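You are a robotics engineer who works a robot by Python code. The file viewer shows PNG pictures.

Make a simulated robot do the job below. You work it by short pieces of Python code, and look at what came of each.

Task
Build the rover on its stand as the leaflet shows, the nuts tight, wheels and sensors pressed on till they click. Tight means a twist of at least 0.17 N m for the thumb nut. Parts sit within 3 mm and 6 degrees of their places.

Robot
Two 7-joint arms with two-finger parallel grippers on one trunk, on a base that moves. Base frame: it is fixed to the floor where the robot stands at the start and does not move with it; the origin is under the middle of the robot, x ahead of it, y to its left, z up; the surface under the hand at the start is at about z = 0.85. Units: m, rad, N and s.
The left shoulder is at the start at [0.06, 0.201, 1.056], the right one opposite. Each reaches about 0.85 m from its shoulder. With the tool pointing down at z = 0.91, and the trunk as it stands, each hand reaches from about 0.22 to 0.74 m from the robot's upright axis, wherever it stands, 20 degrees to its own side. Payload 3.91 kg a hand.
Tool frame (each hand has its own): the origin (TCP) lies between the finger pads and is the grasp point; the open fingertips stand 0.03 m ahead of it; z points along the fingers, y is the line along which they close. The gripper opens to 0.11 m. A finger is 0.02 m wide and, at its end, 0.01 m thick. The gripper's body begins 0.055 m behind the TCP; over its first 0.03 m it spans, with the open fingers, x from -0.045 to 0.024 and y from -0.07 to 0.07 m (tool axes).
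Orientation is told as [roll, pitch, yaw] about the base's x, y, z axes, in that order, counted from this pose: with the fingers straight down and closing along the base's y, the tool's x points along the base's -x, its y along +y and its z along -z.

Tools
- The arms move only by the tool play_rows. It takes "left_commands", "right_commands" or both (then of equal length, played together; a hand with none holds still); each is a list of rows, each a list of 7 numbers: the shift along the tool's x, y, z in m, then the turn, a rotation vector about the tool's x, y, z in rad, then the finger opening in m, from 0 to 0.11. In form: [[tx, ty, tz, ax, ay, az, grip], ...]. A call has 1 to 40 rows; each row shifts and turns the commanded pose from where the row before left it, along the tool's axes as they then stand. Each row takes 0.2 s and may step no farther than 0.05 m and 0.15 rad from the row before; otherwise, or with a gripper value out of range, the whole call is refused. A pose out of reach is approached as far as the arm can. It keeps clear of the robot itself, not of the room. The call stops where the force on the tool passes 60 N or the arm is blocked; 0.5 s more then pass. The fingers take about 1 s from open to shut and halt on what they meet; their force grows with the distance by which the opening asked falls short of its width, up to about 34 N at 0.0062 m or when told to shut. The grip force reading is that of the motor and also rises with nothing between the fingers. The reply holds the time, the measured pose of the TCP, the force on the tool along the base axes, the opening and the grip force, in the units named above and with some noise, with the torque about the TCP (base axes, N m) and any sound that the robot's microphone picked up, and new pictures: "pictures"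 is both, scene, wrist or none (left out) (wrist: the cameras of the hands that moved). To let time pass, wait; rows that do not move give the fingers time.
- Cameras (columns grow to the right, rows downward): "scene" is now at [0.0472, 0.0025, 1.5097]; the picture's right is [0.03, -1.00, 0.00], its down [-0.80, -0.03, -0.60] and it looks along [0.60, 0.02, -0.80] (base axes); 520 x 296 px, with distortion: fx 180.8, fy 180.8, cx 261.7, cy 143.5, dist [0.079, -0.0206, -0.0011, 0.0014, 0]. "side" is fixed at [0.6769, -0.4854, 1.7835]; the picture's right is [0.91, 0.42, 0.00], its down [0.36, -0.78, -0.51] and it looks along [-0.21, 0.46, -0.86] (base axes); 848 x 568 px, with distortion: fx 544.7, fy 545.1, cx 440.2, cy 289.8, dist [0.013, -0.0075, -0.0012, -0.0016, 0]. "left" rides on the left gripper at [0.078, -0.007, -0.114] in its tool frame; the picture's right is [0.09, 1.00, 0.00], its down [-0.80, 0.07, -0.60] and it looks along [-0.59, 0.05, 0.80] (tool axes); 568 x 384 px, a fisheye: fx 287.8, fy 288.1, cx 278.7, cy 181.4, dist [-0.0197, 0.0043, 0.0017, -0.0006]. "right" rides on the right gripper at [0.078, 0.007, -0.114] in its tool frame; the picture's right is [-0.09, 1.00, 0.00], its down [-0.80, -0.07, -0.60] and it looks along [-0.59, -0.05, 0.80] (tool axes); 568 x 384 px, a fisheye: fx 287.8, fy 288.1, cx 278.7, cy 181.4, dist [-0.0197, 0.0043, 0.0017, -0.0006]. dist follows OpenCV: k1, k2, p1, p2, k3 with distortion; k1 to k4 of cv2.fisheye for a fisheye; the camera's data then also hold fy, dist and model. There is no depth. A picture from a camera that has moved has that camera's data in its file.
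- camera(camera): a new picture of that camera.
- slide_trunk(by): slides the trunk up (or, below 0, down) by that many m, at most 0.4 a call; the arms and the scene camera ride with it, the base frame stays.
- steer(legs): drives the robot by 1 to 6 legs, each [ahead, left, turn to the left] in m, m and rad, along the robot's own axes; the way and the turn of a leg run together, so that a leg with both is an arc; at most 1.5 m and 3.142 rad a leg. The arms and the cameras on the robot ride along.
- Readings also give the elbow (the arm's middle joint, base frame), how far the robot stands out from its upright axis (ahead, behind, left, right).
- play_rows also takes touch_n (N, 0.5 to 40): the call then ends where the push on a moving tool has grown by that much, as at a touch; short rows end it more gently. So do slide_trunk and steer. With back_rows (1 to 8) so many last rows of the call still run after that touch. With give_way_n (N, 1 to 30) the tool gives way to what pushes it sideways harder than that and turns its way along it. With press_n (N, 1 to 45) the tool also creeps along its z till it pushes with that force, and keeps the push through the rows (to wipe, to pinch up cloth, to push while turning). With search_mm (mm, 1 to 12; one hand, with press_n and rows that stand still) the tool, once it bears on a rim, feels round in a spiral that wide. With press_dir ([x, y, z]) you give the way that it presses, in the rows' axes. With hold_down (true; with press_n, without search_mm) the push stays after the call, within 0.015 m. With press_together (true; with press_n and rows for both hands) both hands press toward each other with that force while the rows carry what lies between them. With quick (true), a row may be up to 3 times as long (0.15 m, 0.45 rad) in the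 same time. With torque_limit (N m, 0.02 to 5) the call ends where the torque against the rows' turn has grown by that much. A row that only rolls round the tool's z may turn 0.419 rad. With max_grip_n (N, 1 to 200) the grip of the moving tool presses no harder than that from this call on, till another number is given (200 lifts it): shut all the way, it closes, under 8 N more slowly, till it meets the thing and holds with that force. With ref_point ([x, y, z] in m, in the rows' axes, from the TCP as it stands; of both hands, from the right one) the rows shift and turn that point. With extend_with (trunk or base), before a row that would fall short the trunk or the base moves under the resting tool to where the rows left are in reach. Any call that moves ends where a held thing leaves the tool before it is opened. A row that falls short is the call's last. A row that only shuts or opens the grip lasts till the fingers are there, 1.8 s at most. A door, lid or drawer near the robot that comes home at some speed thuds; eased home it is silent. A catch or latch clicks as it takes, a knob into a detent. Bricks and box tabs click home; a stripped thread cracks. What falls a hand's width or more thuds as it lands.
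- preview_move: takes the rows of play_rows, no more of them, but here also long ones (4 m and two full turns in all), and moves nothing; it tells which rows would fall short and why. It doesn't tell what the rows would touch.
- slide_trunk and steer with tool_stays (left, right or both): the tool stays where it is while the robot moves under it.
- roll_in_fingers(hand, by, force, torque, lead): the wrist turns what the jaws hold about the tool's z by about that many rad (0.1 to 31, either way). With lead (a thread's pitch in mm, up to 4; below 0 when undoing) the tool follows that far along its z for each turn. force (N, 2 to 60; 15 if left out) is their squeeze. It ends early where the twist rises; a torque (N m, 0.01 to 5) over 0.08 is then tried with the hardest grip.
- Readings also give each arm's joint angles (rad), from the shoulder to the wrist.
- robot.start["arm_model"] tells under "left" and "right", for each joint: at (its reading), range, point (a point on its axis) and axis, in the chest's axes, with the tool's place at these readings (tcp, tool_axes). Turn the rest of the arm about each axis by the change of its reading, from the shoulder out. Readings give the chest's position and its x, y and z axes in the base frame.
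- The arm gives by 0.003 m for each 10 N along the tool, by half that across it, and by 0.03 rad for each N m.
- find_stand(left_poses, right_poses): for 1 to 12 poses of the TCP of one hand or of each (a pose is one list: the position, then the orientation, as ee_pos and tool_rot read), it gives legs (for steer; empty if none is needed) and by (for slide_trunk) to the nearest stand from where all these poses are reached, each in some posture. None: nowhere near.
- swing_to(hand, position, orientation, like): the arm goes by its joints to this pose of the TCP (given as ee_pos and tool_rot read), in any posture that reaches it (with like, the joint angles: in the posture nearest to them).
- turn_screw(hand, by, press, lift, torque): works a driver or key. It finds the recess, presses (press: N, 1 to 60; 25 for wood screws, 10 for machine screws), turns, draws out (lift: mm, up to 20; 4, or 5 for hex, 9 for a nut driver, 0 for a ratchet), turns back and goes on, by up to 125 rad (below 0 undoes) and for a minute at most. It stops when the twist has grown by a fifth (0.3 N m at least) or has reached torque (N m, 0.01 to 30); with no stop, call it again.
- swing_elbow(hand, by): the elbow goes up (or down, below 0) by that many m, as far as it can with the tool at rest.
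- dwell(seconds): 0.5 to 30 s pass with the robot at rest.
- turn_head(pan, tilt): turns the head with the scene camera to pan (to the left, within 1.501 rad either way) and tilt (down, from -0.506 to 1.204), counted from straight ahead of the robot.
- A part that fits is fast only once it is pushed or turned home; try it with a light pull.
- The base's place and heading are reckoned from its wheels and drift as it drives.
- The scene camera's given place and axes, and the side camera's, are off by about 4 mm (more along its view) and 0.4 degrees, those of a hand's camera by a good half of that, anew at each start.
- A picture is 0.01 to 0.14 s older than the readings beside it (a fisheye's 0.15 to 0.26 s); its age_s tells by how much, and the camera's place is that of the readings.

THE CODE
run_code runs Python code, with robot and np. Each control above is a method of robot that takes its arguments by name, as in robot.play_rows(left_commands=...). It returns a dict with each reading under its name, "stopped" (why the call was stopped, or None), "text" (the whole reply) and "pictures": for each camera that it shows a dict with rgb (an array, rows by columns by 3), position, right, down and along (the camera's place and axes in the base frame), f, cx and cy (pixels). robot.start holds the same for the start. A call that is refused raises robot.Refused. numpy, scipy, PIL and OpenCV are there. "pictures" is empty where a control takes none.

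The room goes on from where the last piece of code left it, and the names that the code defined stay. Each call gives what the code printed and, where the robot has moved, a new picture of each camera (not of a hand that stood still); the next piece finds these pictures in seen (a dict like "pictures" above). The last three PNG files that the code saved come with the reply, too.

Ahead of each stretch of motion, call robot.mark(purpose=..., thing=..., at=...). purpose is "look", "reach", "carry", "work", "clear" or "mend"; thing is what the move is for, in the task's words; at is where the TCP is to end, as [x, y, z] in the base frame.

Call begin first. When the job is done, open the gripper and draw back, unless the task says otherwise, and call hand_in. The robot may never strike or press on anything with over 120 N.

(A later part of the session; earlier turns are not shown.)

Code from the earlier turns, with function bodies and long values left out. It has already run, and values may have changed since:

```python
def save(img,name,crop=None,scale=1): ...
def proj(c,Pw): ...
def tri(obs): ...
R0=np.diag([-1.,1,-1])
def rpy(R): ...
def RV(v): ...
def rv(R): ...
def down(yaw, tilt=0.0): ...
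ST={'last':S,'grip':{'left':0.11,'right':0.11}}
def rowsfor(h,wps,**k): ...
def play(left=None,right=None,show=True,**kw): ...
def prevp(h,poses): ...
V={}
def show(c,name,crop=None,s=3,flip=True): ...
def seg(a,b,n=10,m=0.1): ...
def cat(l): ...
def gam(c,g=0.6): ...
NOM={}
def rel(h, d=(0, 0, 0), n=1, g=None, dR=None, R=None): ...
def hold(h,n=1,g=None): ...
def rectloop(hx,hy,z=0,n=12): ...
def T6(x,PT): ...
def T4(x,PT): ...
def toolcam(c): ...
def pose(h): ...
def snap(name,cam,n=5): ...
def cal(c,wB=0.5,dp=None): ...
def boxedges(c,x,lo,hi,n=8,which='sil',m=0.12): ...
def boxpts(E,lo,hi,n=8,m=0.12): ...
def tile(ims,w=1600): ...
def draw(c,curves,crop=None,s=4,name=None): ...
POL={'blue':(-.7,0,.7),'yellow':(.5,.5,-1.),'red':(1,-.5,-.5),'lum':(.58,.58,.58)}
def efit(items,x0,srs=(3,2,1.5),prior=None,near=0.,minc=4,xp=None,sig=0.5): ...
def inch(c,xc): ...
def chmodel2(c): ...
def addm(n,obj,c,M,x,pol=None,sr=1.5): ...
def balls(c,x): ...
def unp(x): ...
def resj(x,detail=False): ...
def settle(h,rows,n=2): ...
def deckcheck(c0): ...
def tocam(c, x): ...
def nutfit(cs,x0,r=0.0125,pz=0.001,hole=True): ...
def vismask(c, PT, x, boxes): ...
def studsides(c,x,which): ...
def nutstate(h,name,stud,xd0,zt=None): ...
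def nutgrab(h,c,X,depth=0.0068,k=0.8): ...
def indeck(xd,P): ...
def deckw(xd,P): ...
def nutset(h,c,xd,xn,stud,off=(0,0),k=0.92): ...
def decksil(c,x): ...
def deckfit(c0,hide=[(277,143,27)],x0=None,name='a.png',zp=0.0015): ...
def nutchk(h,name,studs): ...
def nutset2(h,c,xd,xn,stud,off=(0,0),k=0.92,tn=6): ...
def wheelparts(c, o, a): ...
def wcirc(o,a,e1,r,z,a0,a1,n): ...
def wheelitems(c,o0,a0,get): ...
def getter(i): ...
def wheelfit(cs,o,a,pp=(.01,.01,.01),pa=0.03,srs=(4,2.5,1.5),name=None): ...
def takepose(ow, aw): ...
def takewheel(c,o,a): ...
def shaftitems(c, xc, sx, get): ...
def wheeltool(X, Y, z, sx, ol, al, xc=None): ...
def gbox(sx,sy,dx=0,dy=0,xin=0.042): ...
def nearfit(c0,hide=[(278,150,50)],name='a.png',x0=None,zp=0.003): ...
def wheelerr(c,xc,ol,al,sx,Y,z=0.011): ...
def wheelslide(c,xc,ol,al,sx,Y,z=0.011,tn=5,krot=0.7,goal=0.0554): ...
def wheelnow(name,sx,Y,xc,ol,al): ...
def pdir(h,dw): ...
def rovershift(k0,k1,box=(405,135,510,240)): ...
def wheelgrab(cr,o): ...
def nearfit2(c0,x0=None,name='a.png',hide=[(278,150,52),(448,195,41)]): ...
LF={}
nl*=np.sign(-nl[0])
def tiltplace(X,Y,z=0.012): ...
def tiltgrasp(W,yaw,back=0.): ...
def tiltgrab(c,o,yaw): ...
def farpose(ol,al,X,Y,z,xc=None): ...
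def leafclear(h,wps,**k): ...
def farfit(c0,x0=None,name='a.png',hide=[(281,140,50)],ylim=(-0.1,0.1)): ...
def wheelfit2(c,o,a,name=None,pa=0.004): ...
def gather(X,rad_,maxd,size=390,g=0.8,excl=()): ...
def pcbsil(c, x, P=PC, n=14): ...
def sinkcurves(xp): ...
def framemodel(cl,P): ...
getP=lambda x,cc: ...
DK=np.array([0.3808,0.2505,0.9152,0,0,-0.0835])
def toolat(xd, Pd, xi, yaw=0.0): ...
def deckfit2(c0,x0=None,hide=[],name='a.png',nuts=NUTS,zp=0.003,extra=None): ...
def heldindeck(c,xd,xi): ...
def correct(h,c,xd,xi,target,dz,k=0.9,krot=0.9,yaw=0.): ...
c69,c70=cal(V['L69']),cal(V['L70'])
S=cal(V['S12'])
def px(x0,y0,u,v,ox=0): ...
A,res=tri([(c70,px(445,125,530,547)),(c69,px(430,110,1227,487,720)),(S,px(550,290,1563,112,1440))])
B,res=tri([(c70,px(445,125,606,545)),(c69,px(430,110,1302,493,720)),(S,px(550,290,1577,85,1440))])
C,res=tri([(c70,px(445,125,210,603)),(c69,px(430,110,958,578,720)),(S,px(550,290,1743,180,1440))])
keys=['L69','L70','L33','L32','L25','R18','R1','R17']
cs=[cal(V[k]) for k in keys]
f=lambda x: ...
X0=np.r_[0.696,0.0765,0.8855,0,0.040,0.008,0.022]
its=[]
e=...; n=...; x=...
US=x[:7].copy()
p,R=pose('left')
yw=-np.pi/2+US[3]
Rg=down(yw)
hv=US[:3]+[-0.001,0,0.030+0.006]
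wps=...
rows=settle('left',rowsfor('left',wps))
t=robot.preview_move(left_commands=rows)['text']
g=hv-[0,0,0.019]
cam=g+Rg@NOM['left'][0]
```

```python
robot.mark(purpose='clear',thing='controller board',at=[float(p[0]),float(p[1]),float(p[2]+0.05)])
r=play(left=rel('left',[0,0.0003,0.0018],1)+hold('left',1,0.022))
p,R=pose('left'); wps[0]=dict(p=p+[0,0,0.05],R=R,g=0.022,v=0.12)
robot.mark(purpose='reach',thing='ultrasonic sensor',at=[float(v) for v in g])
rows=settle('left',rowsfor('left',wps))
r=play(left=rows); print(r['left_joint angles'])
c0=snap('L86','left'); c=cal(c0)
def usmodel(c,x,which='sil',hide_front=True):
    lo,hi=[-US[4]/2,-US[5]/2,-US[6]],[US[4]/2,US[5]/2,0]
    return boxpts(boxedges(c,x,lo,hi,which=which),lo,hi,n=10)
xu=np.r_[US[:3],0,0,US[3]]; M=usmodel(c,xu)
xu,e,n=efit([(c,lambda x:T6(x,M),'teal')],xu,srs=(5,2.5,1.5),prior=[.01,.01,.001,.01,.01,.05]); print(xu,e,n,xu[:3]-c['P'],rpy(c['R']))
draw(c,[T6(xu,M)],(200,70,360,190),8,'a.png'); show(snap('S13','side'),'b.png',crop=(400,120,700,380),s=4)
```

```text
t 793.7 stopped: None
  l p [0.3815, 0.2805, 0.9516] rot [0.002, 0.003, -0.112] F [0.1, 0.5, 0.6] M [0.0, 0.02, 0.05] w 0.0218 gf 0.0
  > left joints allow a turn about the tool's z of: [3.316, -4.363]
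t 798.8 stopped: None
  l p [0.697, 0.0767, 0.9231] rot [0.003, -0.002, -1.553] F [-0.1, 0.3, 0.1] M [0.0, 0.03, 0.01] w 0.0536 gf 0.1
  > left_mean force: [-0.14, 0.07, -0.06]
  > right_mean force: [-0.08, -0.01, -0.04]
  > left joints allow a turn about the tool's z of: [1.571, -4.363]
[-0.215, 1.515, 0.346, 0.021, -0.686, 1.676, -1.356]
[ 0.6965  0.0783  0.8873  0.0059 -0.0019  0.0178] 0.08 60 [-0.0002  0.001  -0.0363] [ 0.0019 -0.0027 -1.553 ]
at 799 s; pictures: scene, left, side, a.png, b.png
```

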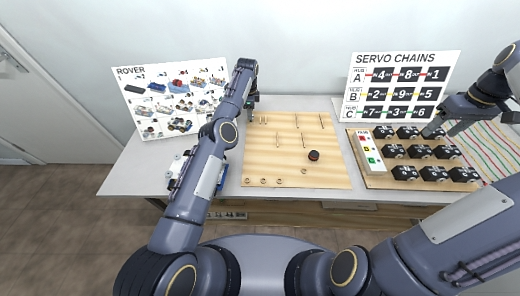

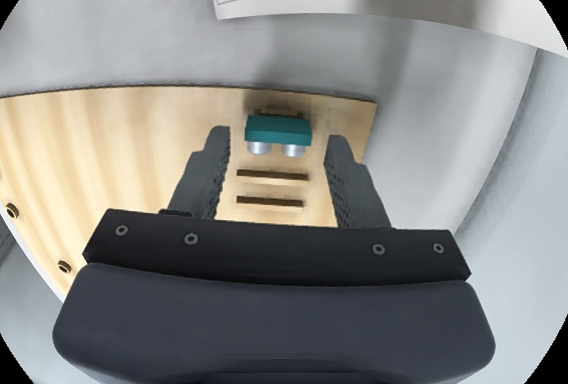

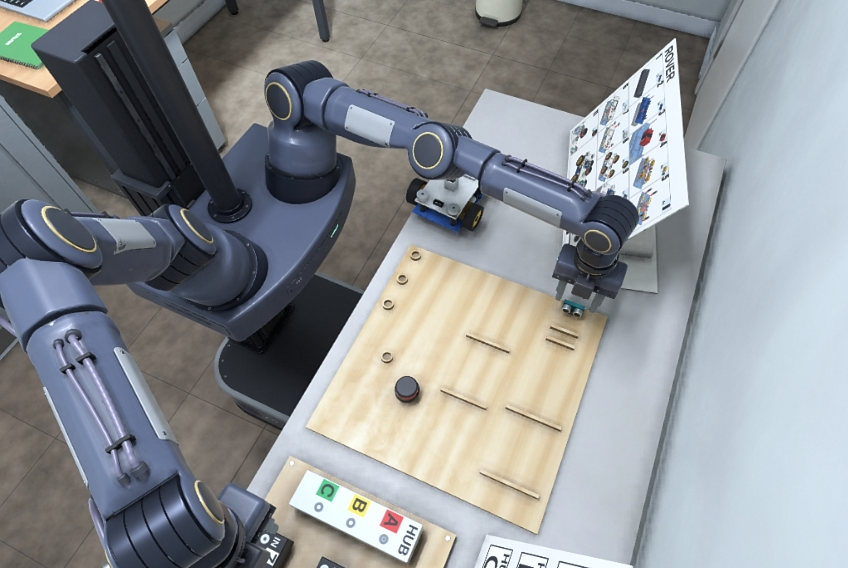

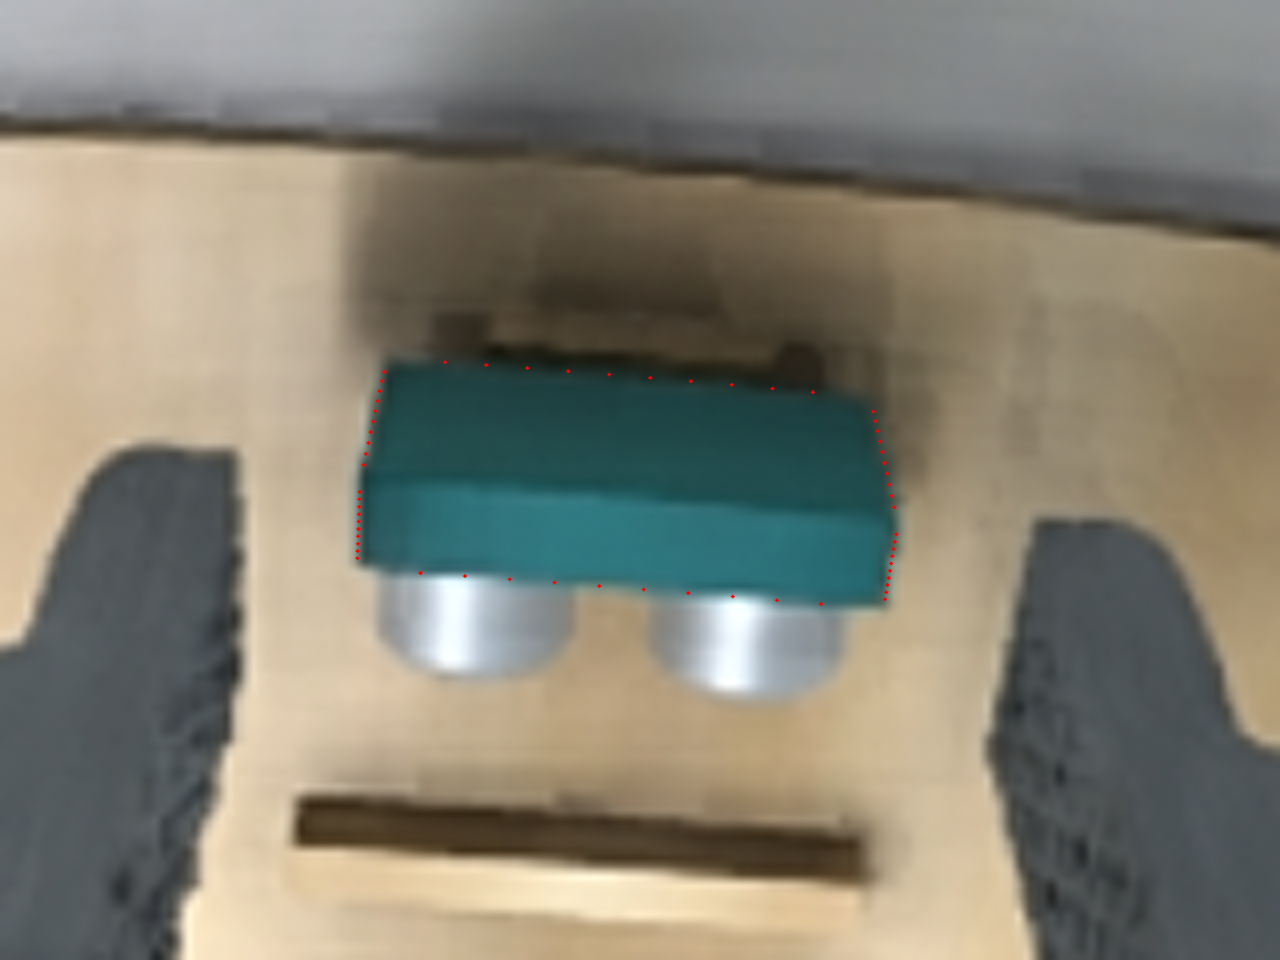

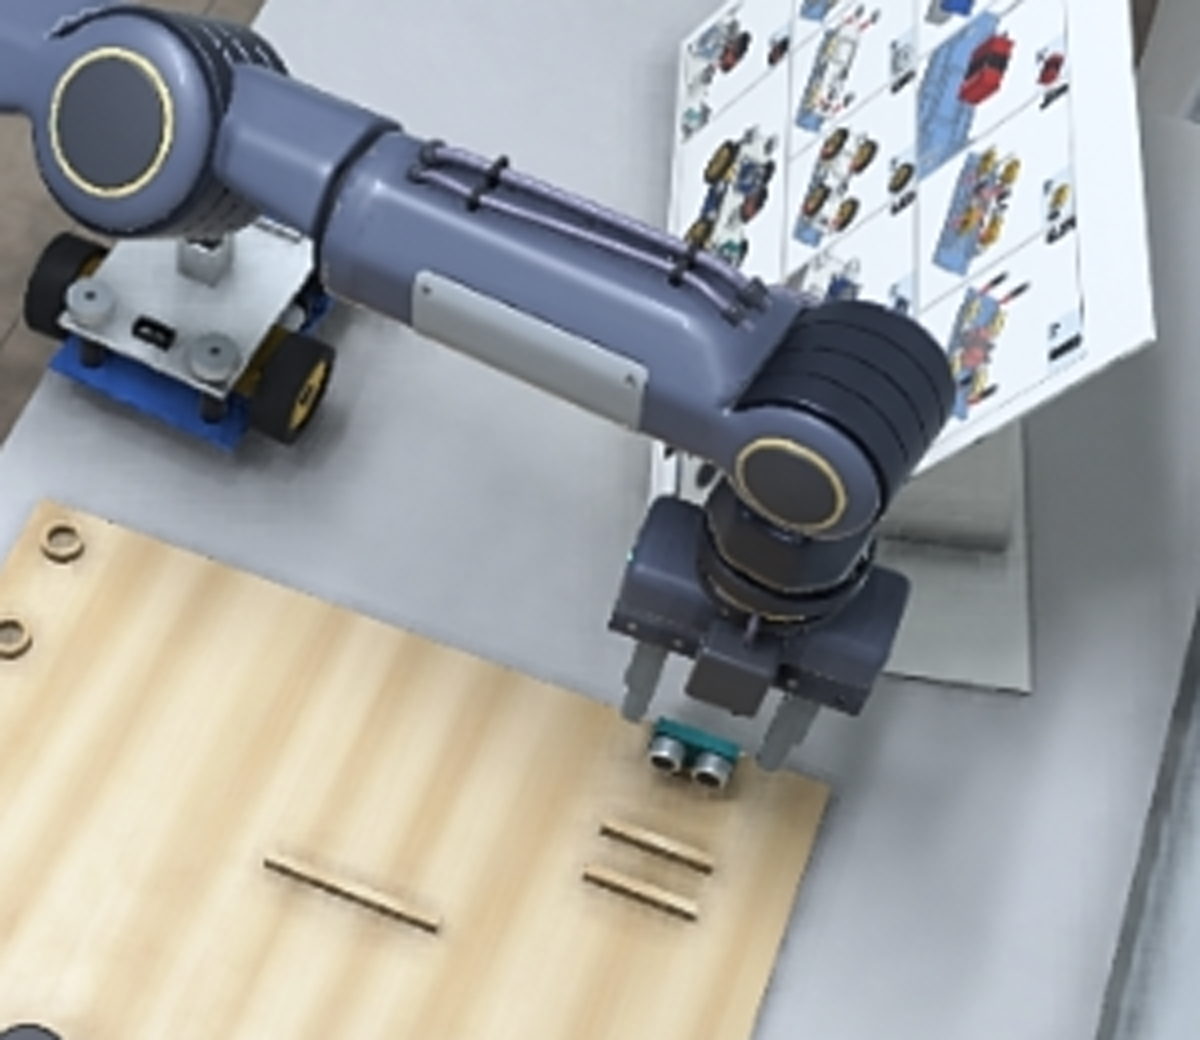

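```python
d=xu[:3]+[0,0,0.030-0.012]-c['P']; print(d)
rows=rel('left',[d[0],d[1]*0.8,d[2]*0.4],1,g=0.048)+rel('left',[0,0,d[2]*0.6],2,g=0.048)+hold('left',2,0.048)
r=play(left=rows); print(r['left_joint angles'])
c0=snap('L87','left'); c=cal(c0); M=usmodel(c,xu)
xu,e,n=efit([(c,lambda x:T6(x,M),'teal')],xu,srs=(4,2.5,1.5),prior=[.01,.01,.001,.01,.01,.05]); print(xu,e,n,xu[:3]-c['P'],rpy(c['R']))
off=xu[:3]-c['P']
if abs(off[0])<0.0012 and abs(off[1])<0.003:
    r=play(left=hold('left',1,0.0))
    c0=snap('L88','left'); tl=toolcam(c0); xs=np.array([0,0,-0.018,0,0,np.pi/2]); MU=usmodel(tl,xs)
    xs,e,n=efit([(tl,lambda x:T6(x,MU),'teal')],xs,srs=(4,2.5,1.5),prior=[.005,.005,.002,.01,.01,.03]); print('in hand',xs,e,n)
    draw(tl,[T6(xs,MU)],(200,80,360,200),8,'a.png')
```

```text
[-0.0002  0.001  -0.0183]
t 800.7 stopped: None
  l p [0.6961, 0.0797, 0.9061] rot [0.001, -0.001, -1.553] F [0.1, -0.6, 0.3] M [0.0, 0.0, 0.0] w 0.0476 gf 0.1
  > left_mean force: [0.06, 0.23, 0.09]
  > right_mean force: [0.06, -0.15, 0.24]
  > left joints allow a turn about the tool's z of: [1.571, -4.189]
[-0.18, 1.464, 0.326, 0.187, -0.663, 1.583, -1.306]
[ 0.6959  0.0797  0.8871  0.0073 -0.0007  0.0175] 0.1 60 [-0.      0.0001 -0.0187] [ 0.0007 -0.0015 -1.5536]
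t 801.8 stopped: None
  l p [0.6958, 0.078, 0.906] rot [0.005, 0.003, -1.554] F [-0.1, 0.2, 0.1] M [-0.01, -0.01, 0.01] w 0.039 gf 34.1
  > left_mean force: [-0.12, -0.05, -0.01]
  > right_mean force: [-0.01, 0.01, -0.1]
  > left joints allow a turn about the tool's z of: [1.571, -4.189]
in hand [-0.0001 -0.0002 -0.0177  0.001   0.0004  1.5674] 0.14 20
at 802 s; pictures: scene, left, side, a.png
```

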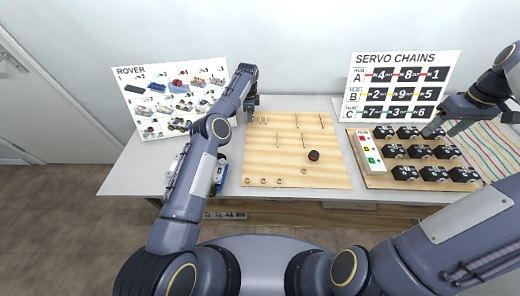

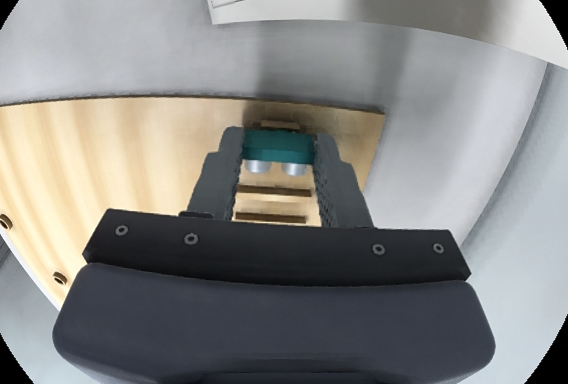

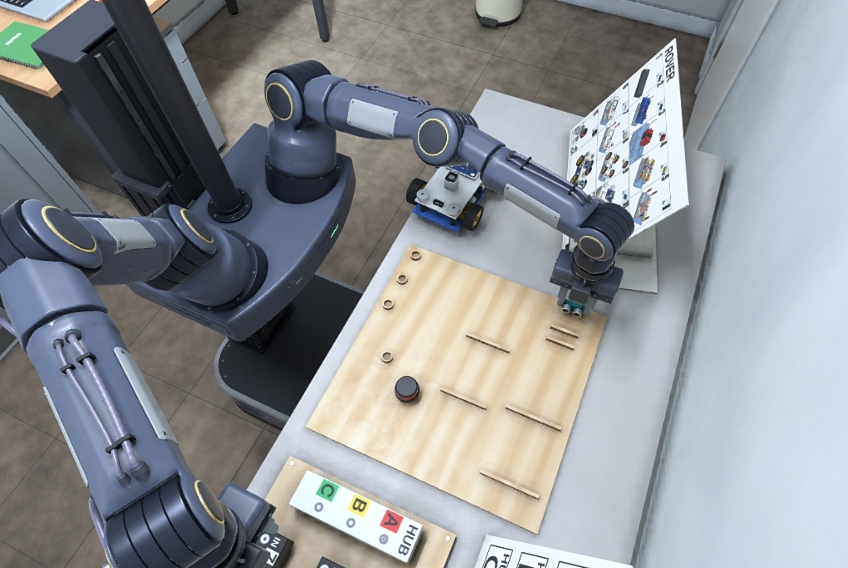

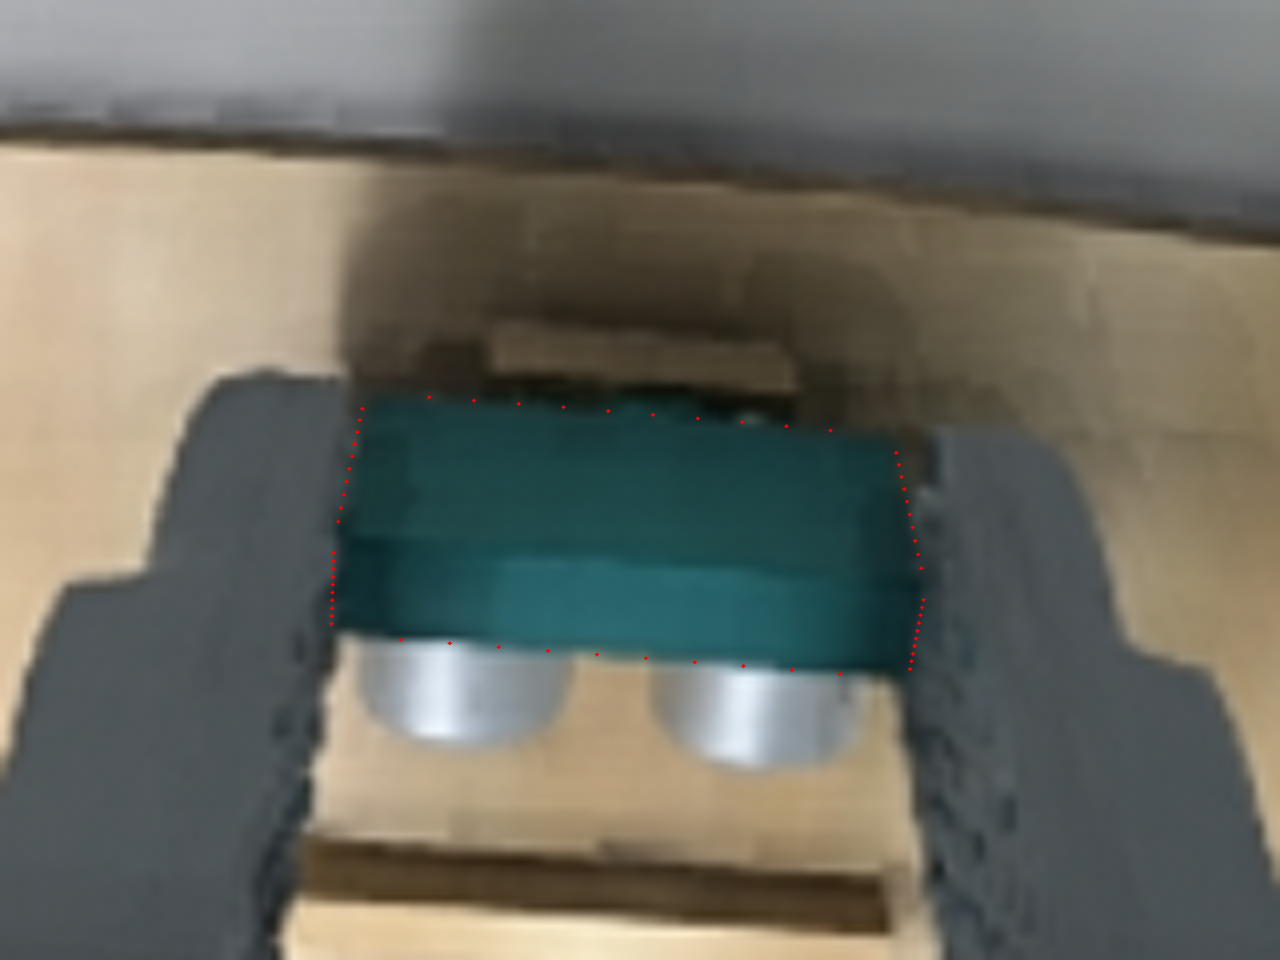

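```python
SK={}
for k,hd in(('R18',[(276,143,27)]),('R20',[(276,143,27)]),('R23',[(276,143,27),(374,51,25)]),('R24',[(276,143,27),(385,170,22)]),('L50',[(277,143,27),(296,19,25)])):
    cc,xx=deckfit(V[k],hide=hd,name=None); SK[k]=tocam(cc,xx)
cc,xx=deckfit2(V['L82'],hide=[(277,170,22)],name=None); SK['L82']=tocam(cc,xx); SK['L41']=V['dk41']
def sockitems(cc,x0,lo_hi):
    E=boxedges(cc,np.zeros(4),*lo_hi(x0),which='sil'); return (cc,lambda x:boxpts(E,*lo_hi(x)),'lum')
lh=lambda x:([x[0]-x[2],x[1]-x[3],0],[x[0]+x[2],x[1]+x[3],x[4]])
x0=[0,-0.084,0.0105,0.005,0.0067]; its=[sockitems(SK[k],x0,lh) for k in('R18','R20','L50','L82','L41')]
xk,e,n=efit(its,x0,srs=(2.5,1.5),prior=[.003]*5); print('us socket',xk,e,n)
ims=[draw(gam(it[0],0.6),[it[1](xk)],None,6) for it in its]
lh2=lambda x:([x[0]-x[2],x[1]-x[3],x[5]],[x[0]+x[2],x[1]+x[3],x[4]])
x0=[0,-0.030,0.0095,0.0095,0.030,0.023]; its=[sockitems(SK[k],x0,lh2) for k in('R20','R23','R24','L50','L82')]
xt,e,n=efit(its,x0,srs=(2.5,1.5),prior=[.003]*6); print('tower socket',xt,e,n)
ims+=[draw(gam(it[0],0.6),[it[1](xt)],None,5) for it in its]
save(tile(ims,1900),'a.png')
```

```text
deck [ 0.3805  0.2489  0.9149  0.0001  0.0004 -0.088 ] 0.1 63
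deck [ 0.3804  0.2498  0.9155  0.0001  0.0002 -0.0852] 0.04 44
deck [ 0.3817  0.2506  0.9165  0.0001 -0.0001 -0.0821] 0.06 41
deck [ 0.3813  0.25    0.9146 -0.      0.0002 -0.0806] 0.05 42
deck [ 0.3814  0.2497  0.9142 -0.0001 -0.001  -0.0812] 0.13 87
deck [ 0.3825  0.2511  0.9148 -0.0005  0.0008 -0.0834] 0.3 128
us socket [ 0.     -0.0841  0.0104  0.0049  0.0068] 0.15 240
tower socket [ 0.     -0.0303  0.0095  0.0094  0.0327  0.0258] 0.3 202
at 802 s; pictures: a.png
```

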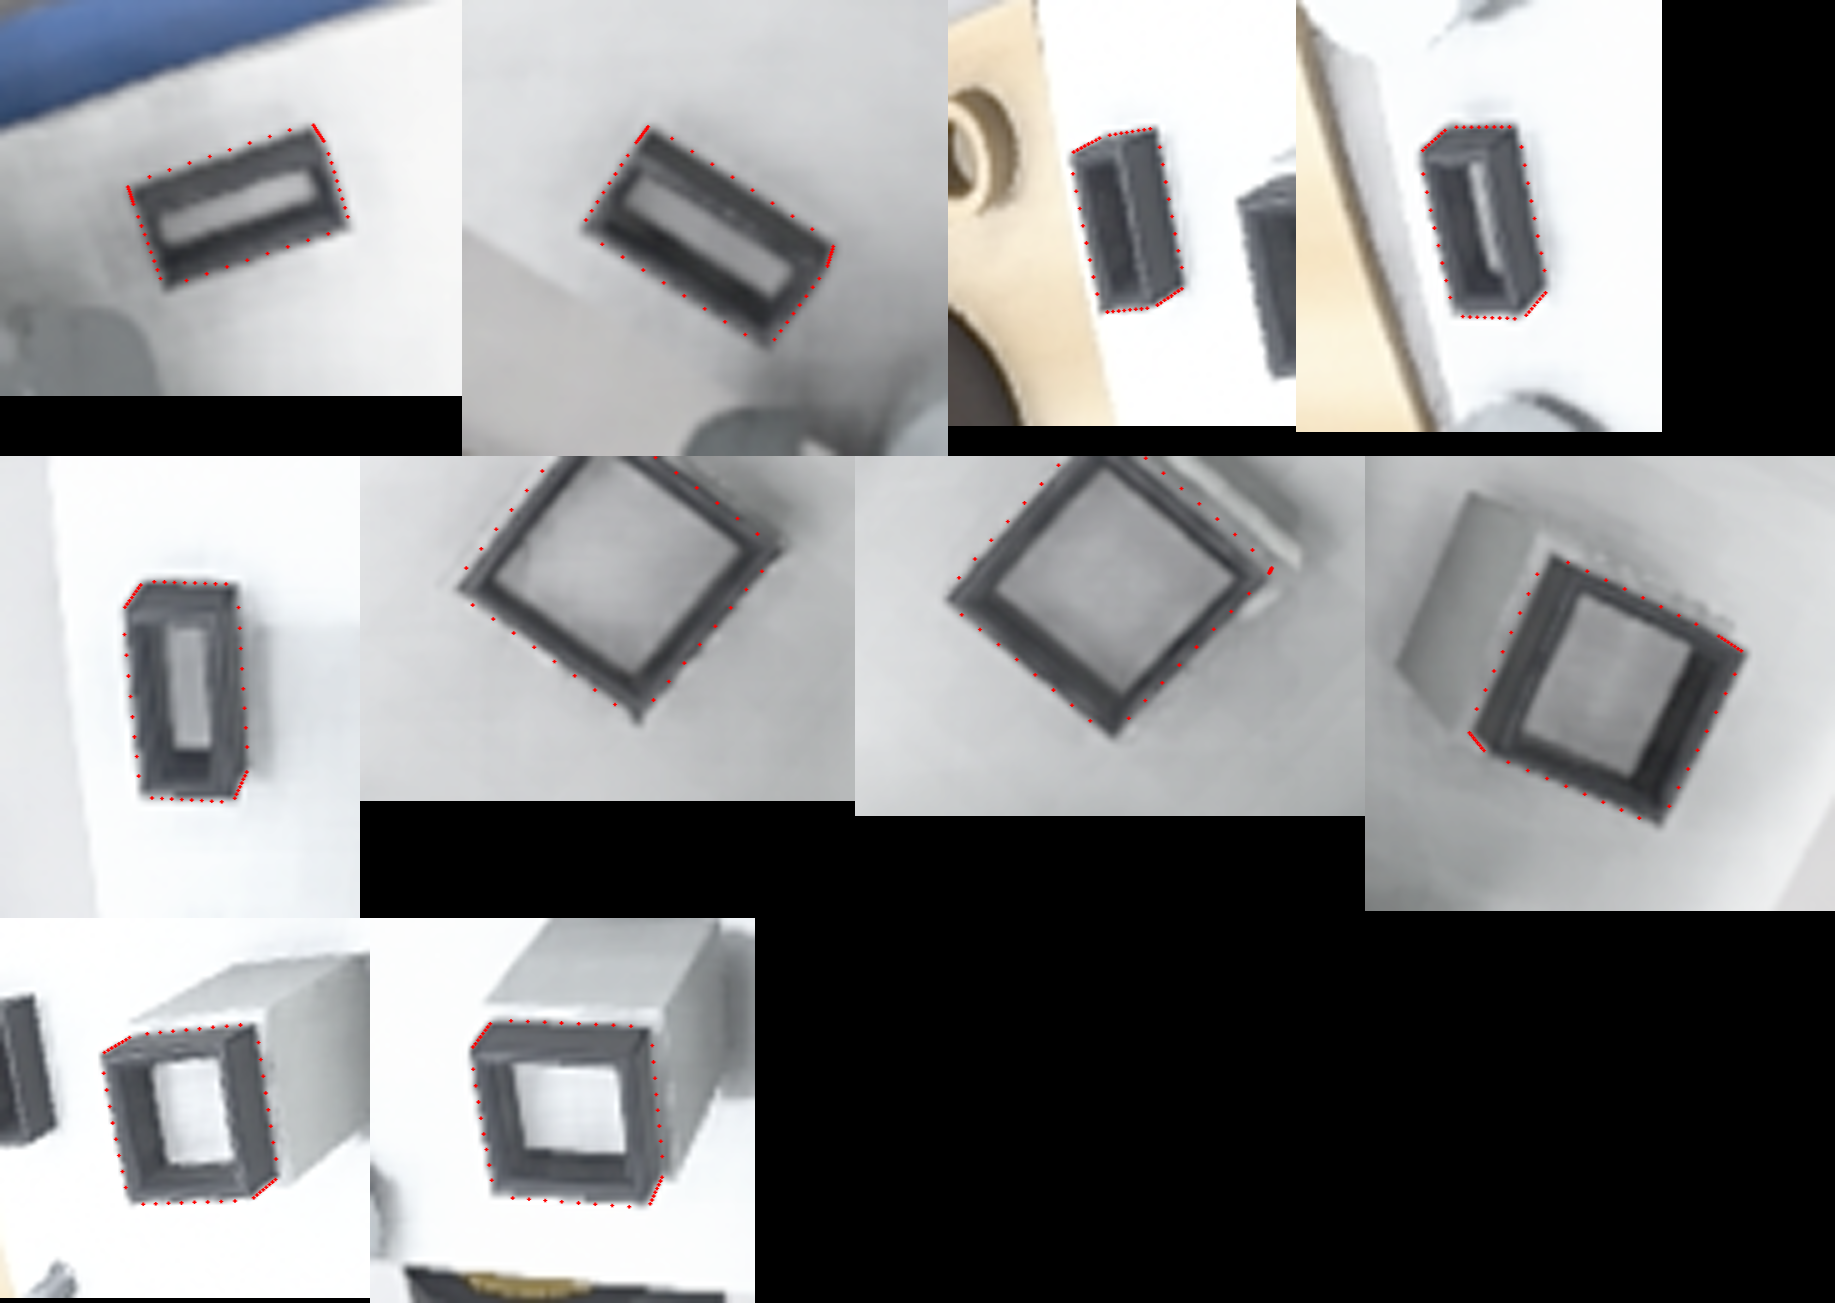

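```python
p,R=pose('left'); xs[2]=-0.0182
hv,Rp=toolat(DK,[0,-0.084,0.0068+0.004+0.0306],xs); print(hv,rpy(Rp))
robot.mark(purpose='carry',thing='ultrasonic sensor',at=[float(hv[0]),float(hv[1]),float(hv[2]-0.012)])
wps=[dict(p=p+[0,0,0.016],R=R,v=0.04),dict(p=p+[-0.001,0,0.022],v=0.06),dict(p=p+[-0.06,0.0,0.06],v=0.15),dict(p=hv+[0.05,-0.02,0.025],R=Rp),dict(p=hv+[0,0,0.012],v=0.12),dict(p=hv,v=0.05)]
print(leafclear('left',wps))
rows=settle('left',rowsfor('left',wps,smooth=0.3)); print(np.round(np.array(rows)[:5,:3],4)); t=robot.preview_move(left_commands=rows)['text']; print(len(rows),t)
if 'short' not in t:
    r=play(left=rows)
    c0=snap('L89','left'); show(c0,'b.png',s=2.5); show(c0,'a.png',crop=(210,90,350,190),s=10)
```

```text
[0.374  0.1667 0.9748] [-0.0004 -0.0009 -1.6509]
0.023844047067667656
[[ 0.      0.     -0.0026]
 [ 0.      0.     -0.0069]
 [ 0.0001 -0.0019 -0.0091]
 [ 0.0003 -0.0147 -0.0135]
 [ 0.0004 -0.0241 -0.0158]]
18 every row is in reach
t 806.3 stopped: None
  l p [0.375, 0.1671, 0.9738] rot [-0.007, -0.004, -1.651] F [-0.1, 0.0, -0.6] M [0.02, 0.02, 0.01] w 0.039 gf 34.0
  > left_mean force: [0.3, 0.2, -0.06]
  > right_mean force: [-0.22, -0.02, 0.06]
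  > left joints allow a turn about the tool's z of: [2.443, -5.585]
at 806 s; pictures: scene, left, side, b.png, a.png
```

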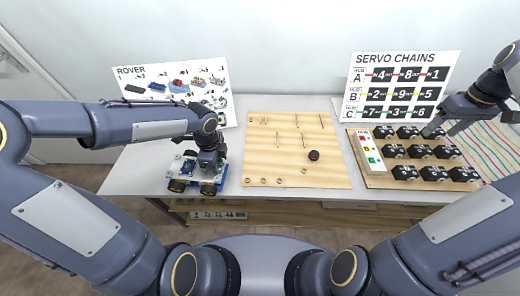

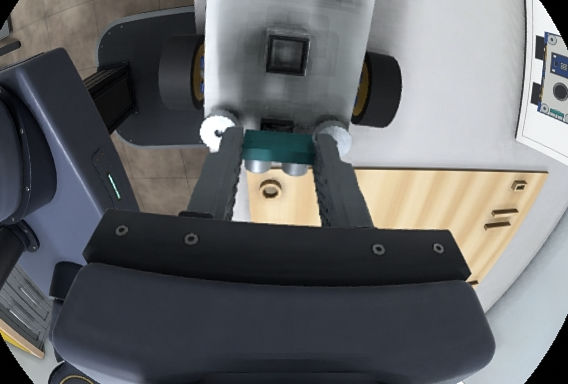

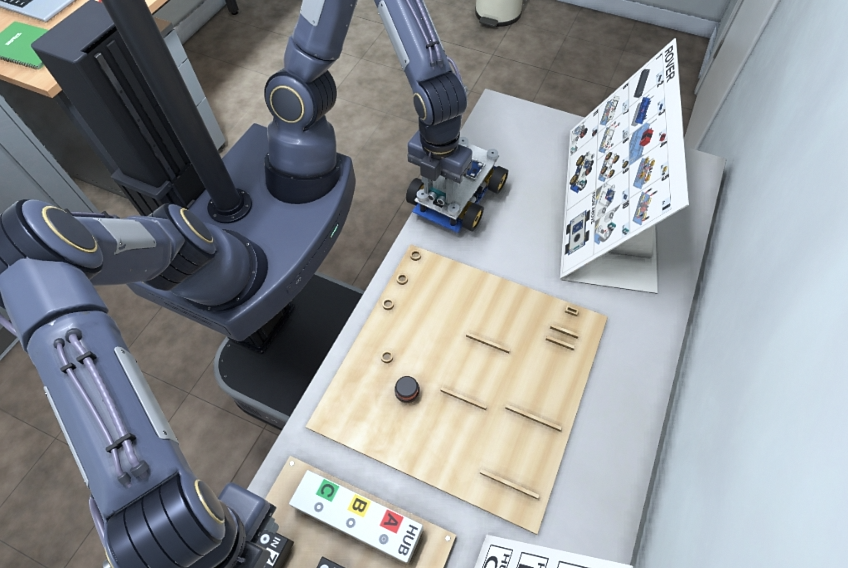

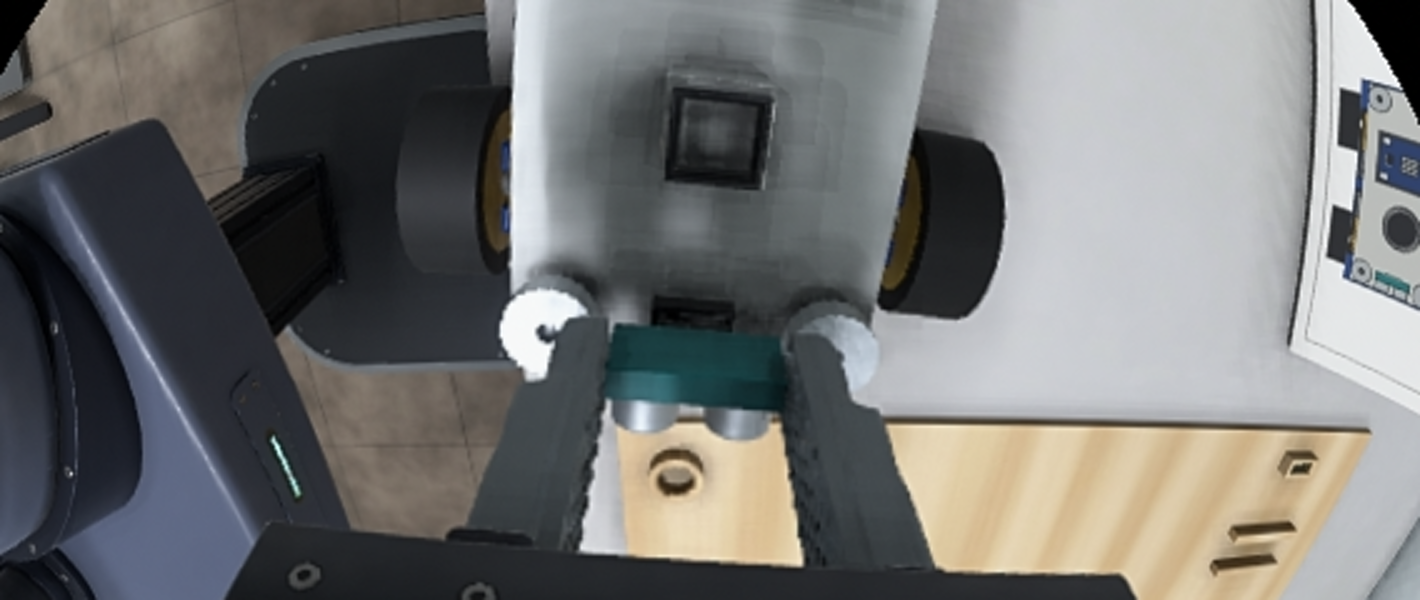

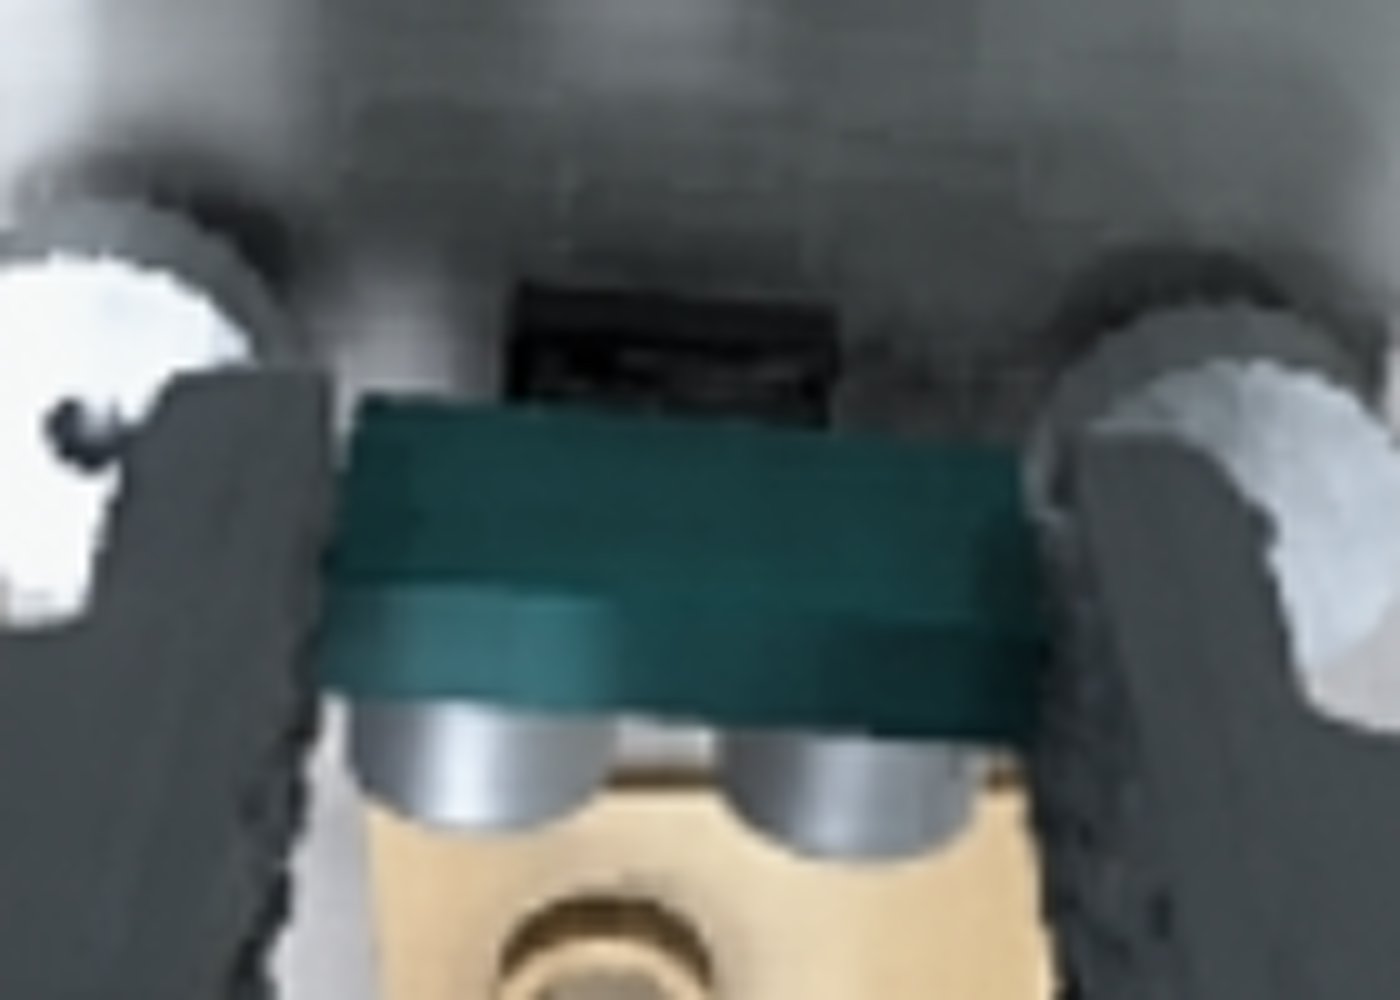

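```python
def frontfit(c0,x0=None,name='a.png',hide=[(217,131,20),(333,137,20)],usside=True):
    c=cal(c0); x=DK.copy() if x0 is None else np.array(x0); xp=x.copy(); pr=[.01,.01,.002,.002,.002,.006]
    SD=vismask(c,cat([seg([s*0.048,-0.075,0],[s*0.048,0.03,0],30,0.01) for s in(-1,1)]),x,hide)
    cd=tocam(c,x); lo,hi=lh2(xt); TS=boxpts(boxedges(cd,np.zeros(4),lo,hi,which='sil'),lo,hi)
    KS=cat([seg([-0.0104,-0.0792,0],[0.0104,-0.0792,0],12,0.1)]+([seg([s*0.0104,-0.0792,0],[s*0.0104,-0.0792,0.0068],4,0.2) for s in(-1,1)] if usside else []))
    its=[(c,lambda x:T6(x,SD),'lum'),(c,lambda x:T6(x,TS),'lum')]
    x,e,n=efit(its,x,srs=(4,2),prior=pr); its.append((c,lambda x:T6(x,KS),'lum'))
    x,e,n=efit(its,x,srs=(1.8,1.2),prior=pr,xp=xp,minc=3); print('deck',x,e,n)
    if name: draw(gam(c,0.6),[i[1](x) for i in its],(185,20,385,180),7,name)
    return c,x
c,xd=frontfit(c0)
tl=toolcam(c0); tl['mask']=False
lo,hi=[-US[4]/2,-US[5]/2,-US[6]],[US[4]/2,US[5]/2,0]; MU2=boxpts(boxedges(tl,xs,lo,hi,which='sil'),lo,hi,n=10)
xs2,e,n=efit([(tl,lambda x:T6(x,MU2),'teal')],xs,srs=(2.5,1.5),prior=[.005,.005,.002,.01,.01,.03]); print('in hand',xs2,e,n)
for x_ in(xs,xs2):
    Pu,Ru=inch(c,xd); Rs=Ru@RV(x_[3:]); print('plug tip',Pu+Ru@x_[:3]+Rs@[0,0,-0.029],rv(Rs))
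draw(gam(tl,0.6),[T6(xs2,MU2)],(225,105,335,185),12,'b.png');
```

```text
deck [ 0.3808  0.2489  0.9152 -0.0011  0.0002 -0.0872] 0.14 111
in hand [ 0.0007  0.     -0.019   0.0003  0.0009  1.5703] 0.11 44
plug tip [ 0.0008 -0.0821  0.0113] [-0.0012  0.0063  0.0038]
plug tip [ 0.001  -0.0829  0.0106] [-0.0013  0.007   0.0067]
at 806 s; pictures: a.png, b.png
```

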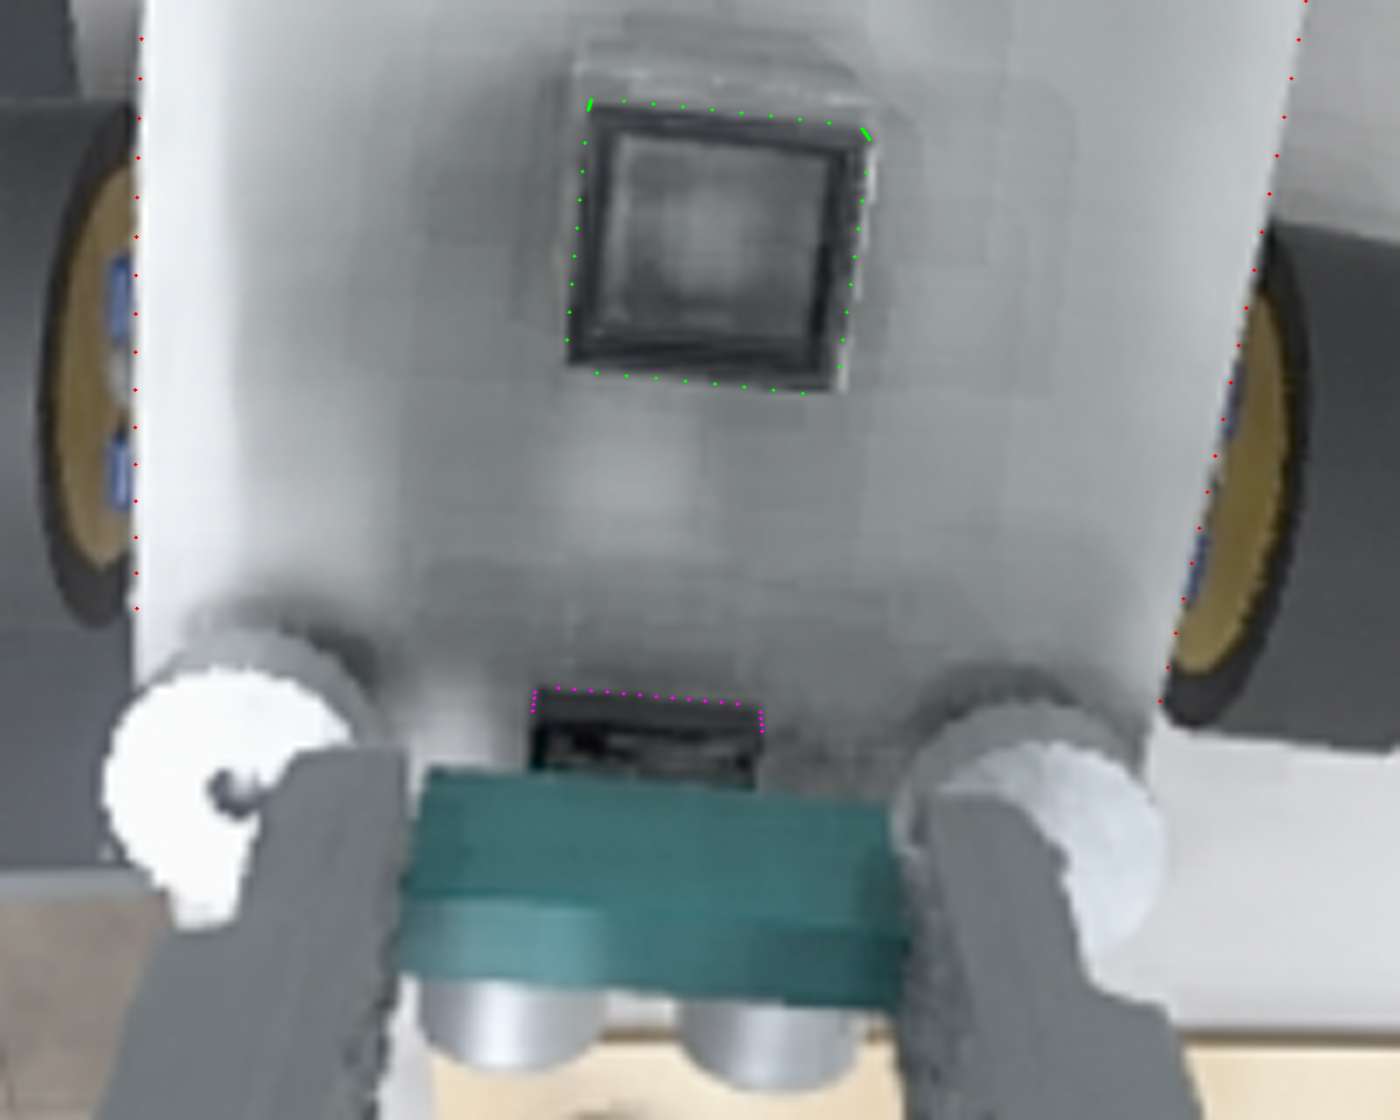

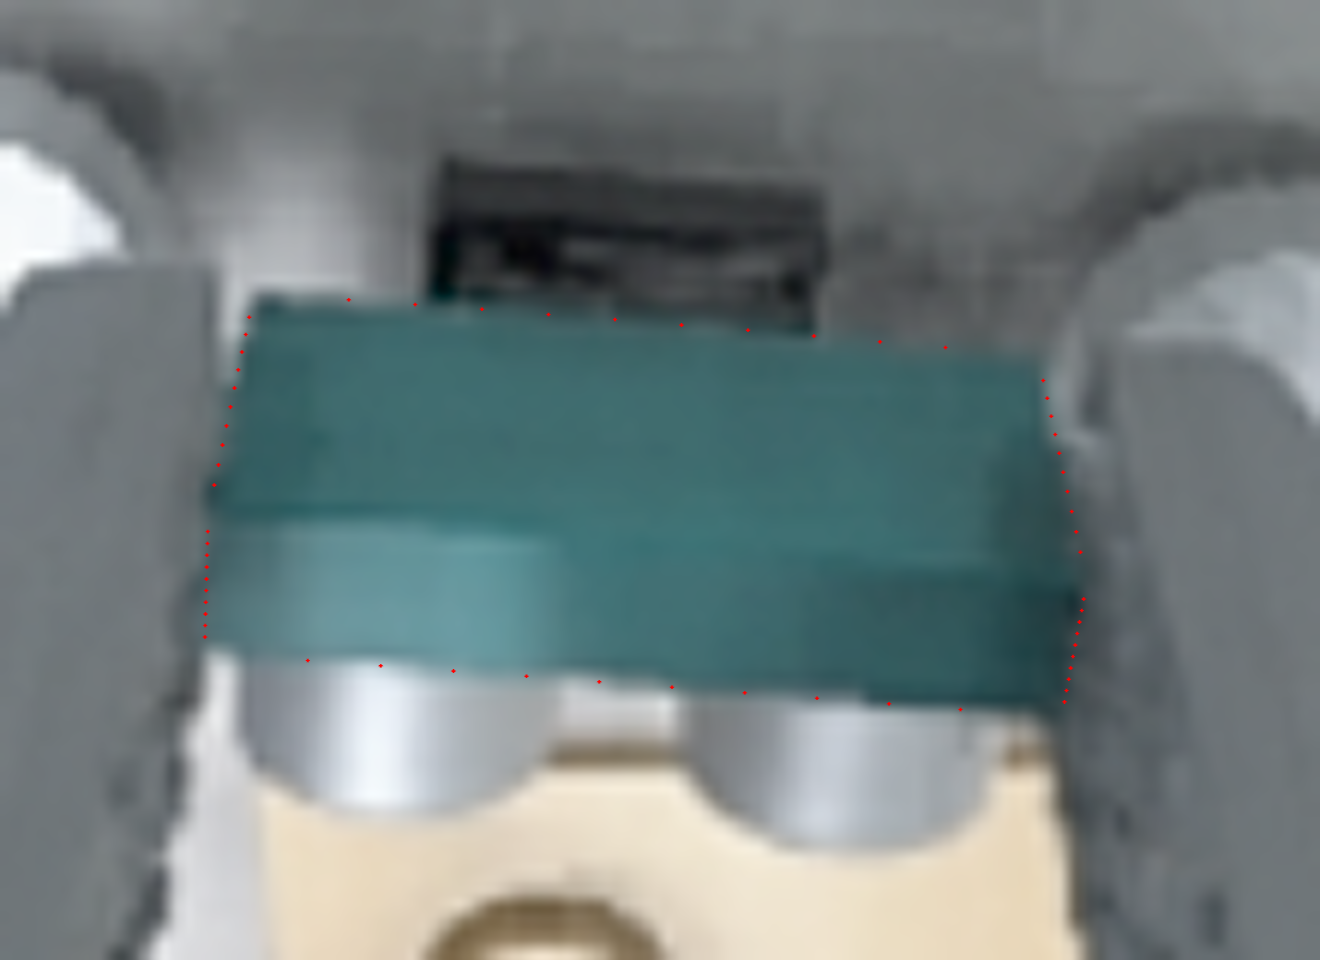

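```python
ims=[]
for k in('L69','L70','L33','L87','L88'):
    cc=cal(V[k]); x_=np.r_[US[:3],0,0,US[3]]; M=usmodel(cc,x_)
    if k=='L88': x_=np.r_[cc['P']+cc['R']@R0@xs2[:3],0,0,0.017]
    else: x_,e,n=efit([(cc,lambda x:T6(x,M),'teal')],x_,srs=(4,2.5,1.5),prior=[.002,.002,.001,.005,.005,.01])
    hb=[T6(np.r_[x_[:3],0,0,0.012],cat(rectloop(0.0125,0.007,z,6))) for z in(-0.0306,-0.0226)]
    u,v=np.round(proj(cc,(x_[:3]-[0,0,0.024])[None])[0]).astype(int); rp=int(0.022/np.linalg.norm(x_[:3]-cc['position'])*288)
    ims.append(draw(gam(cc,0.6),hb,(u-rp,v-rp,u+rp,v+rp),int(560/(2*rp))))
cc=cal(V['L89']); ims.append(draw(cc,[],(505,172,535,200),18))
save(tile(ims,1800),'a.png')
```

```text
at 806 s; pictures: a.png
```

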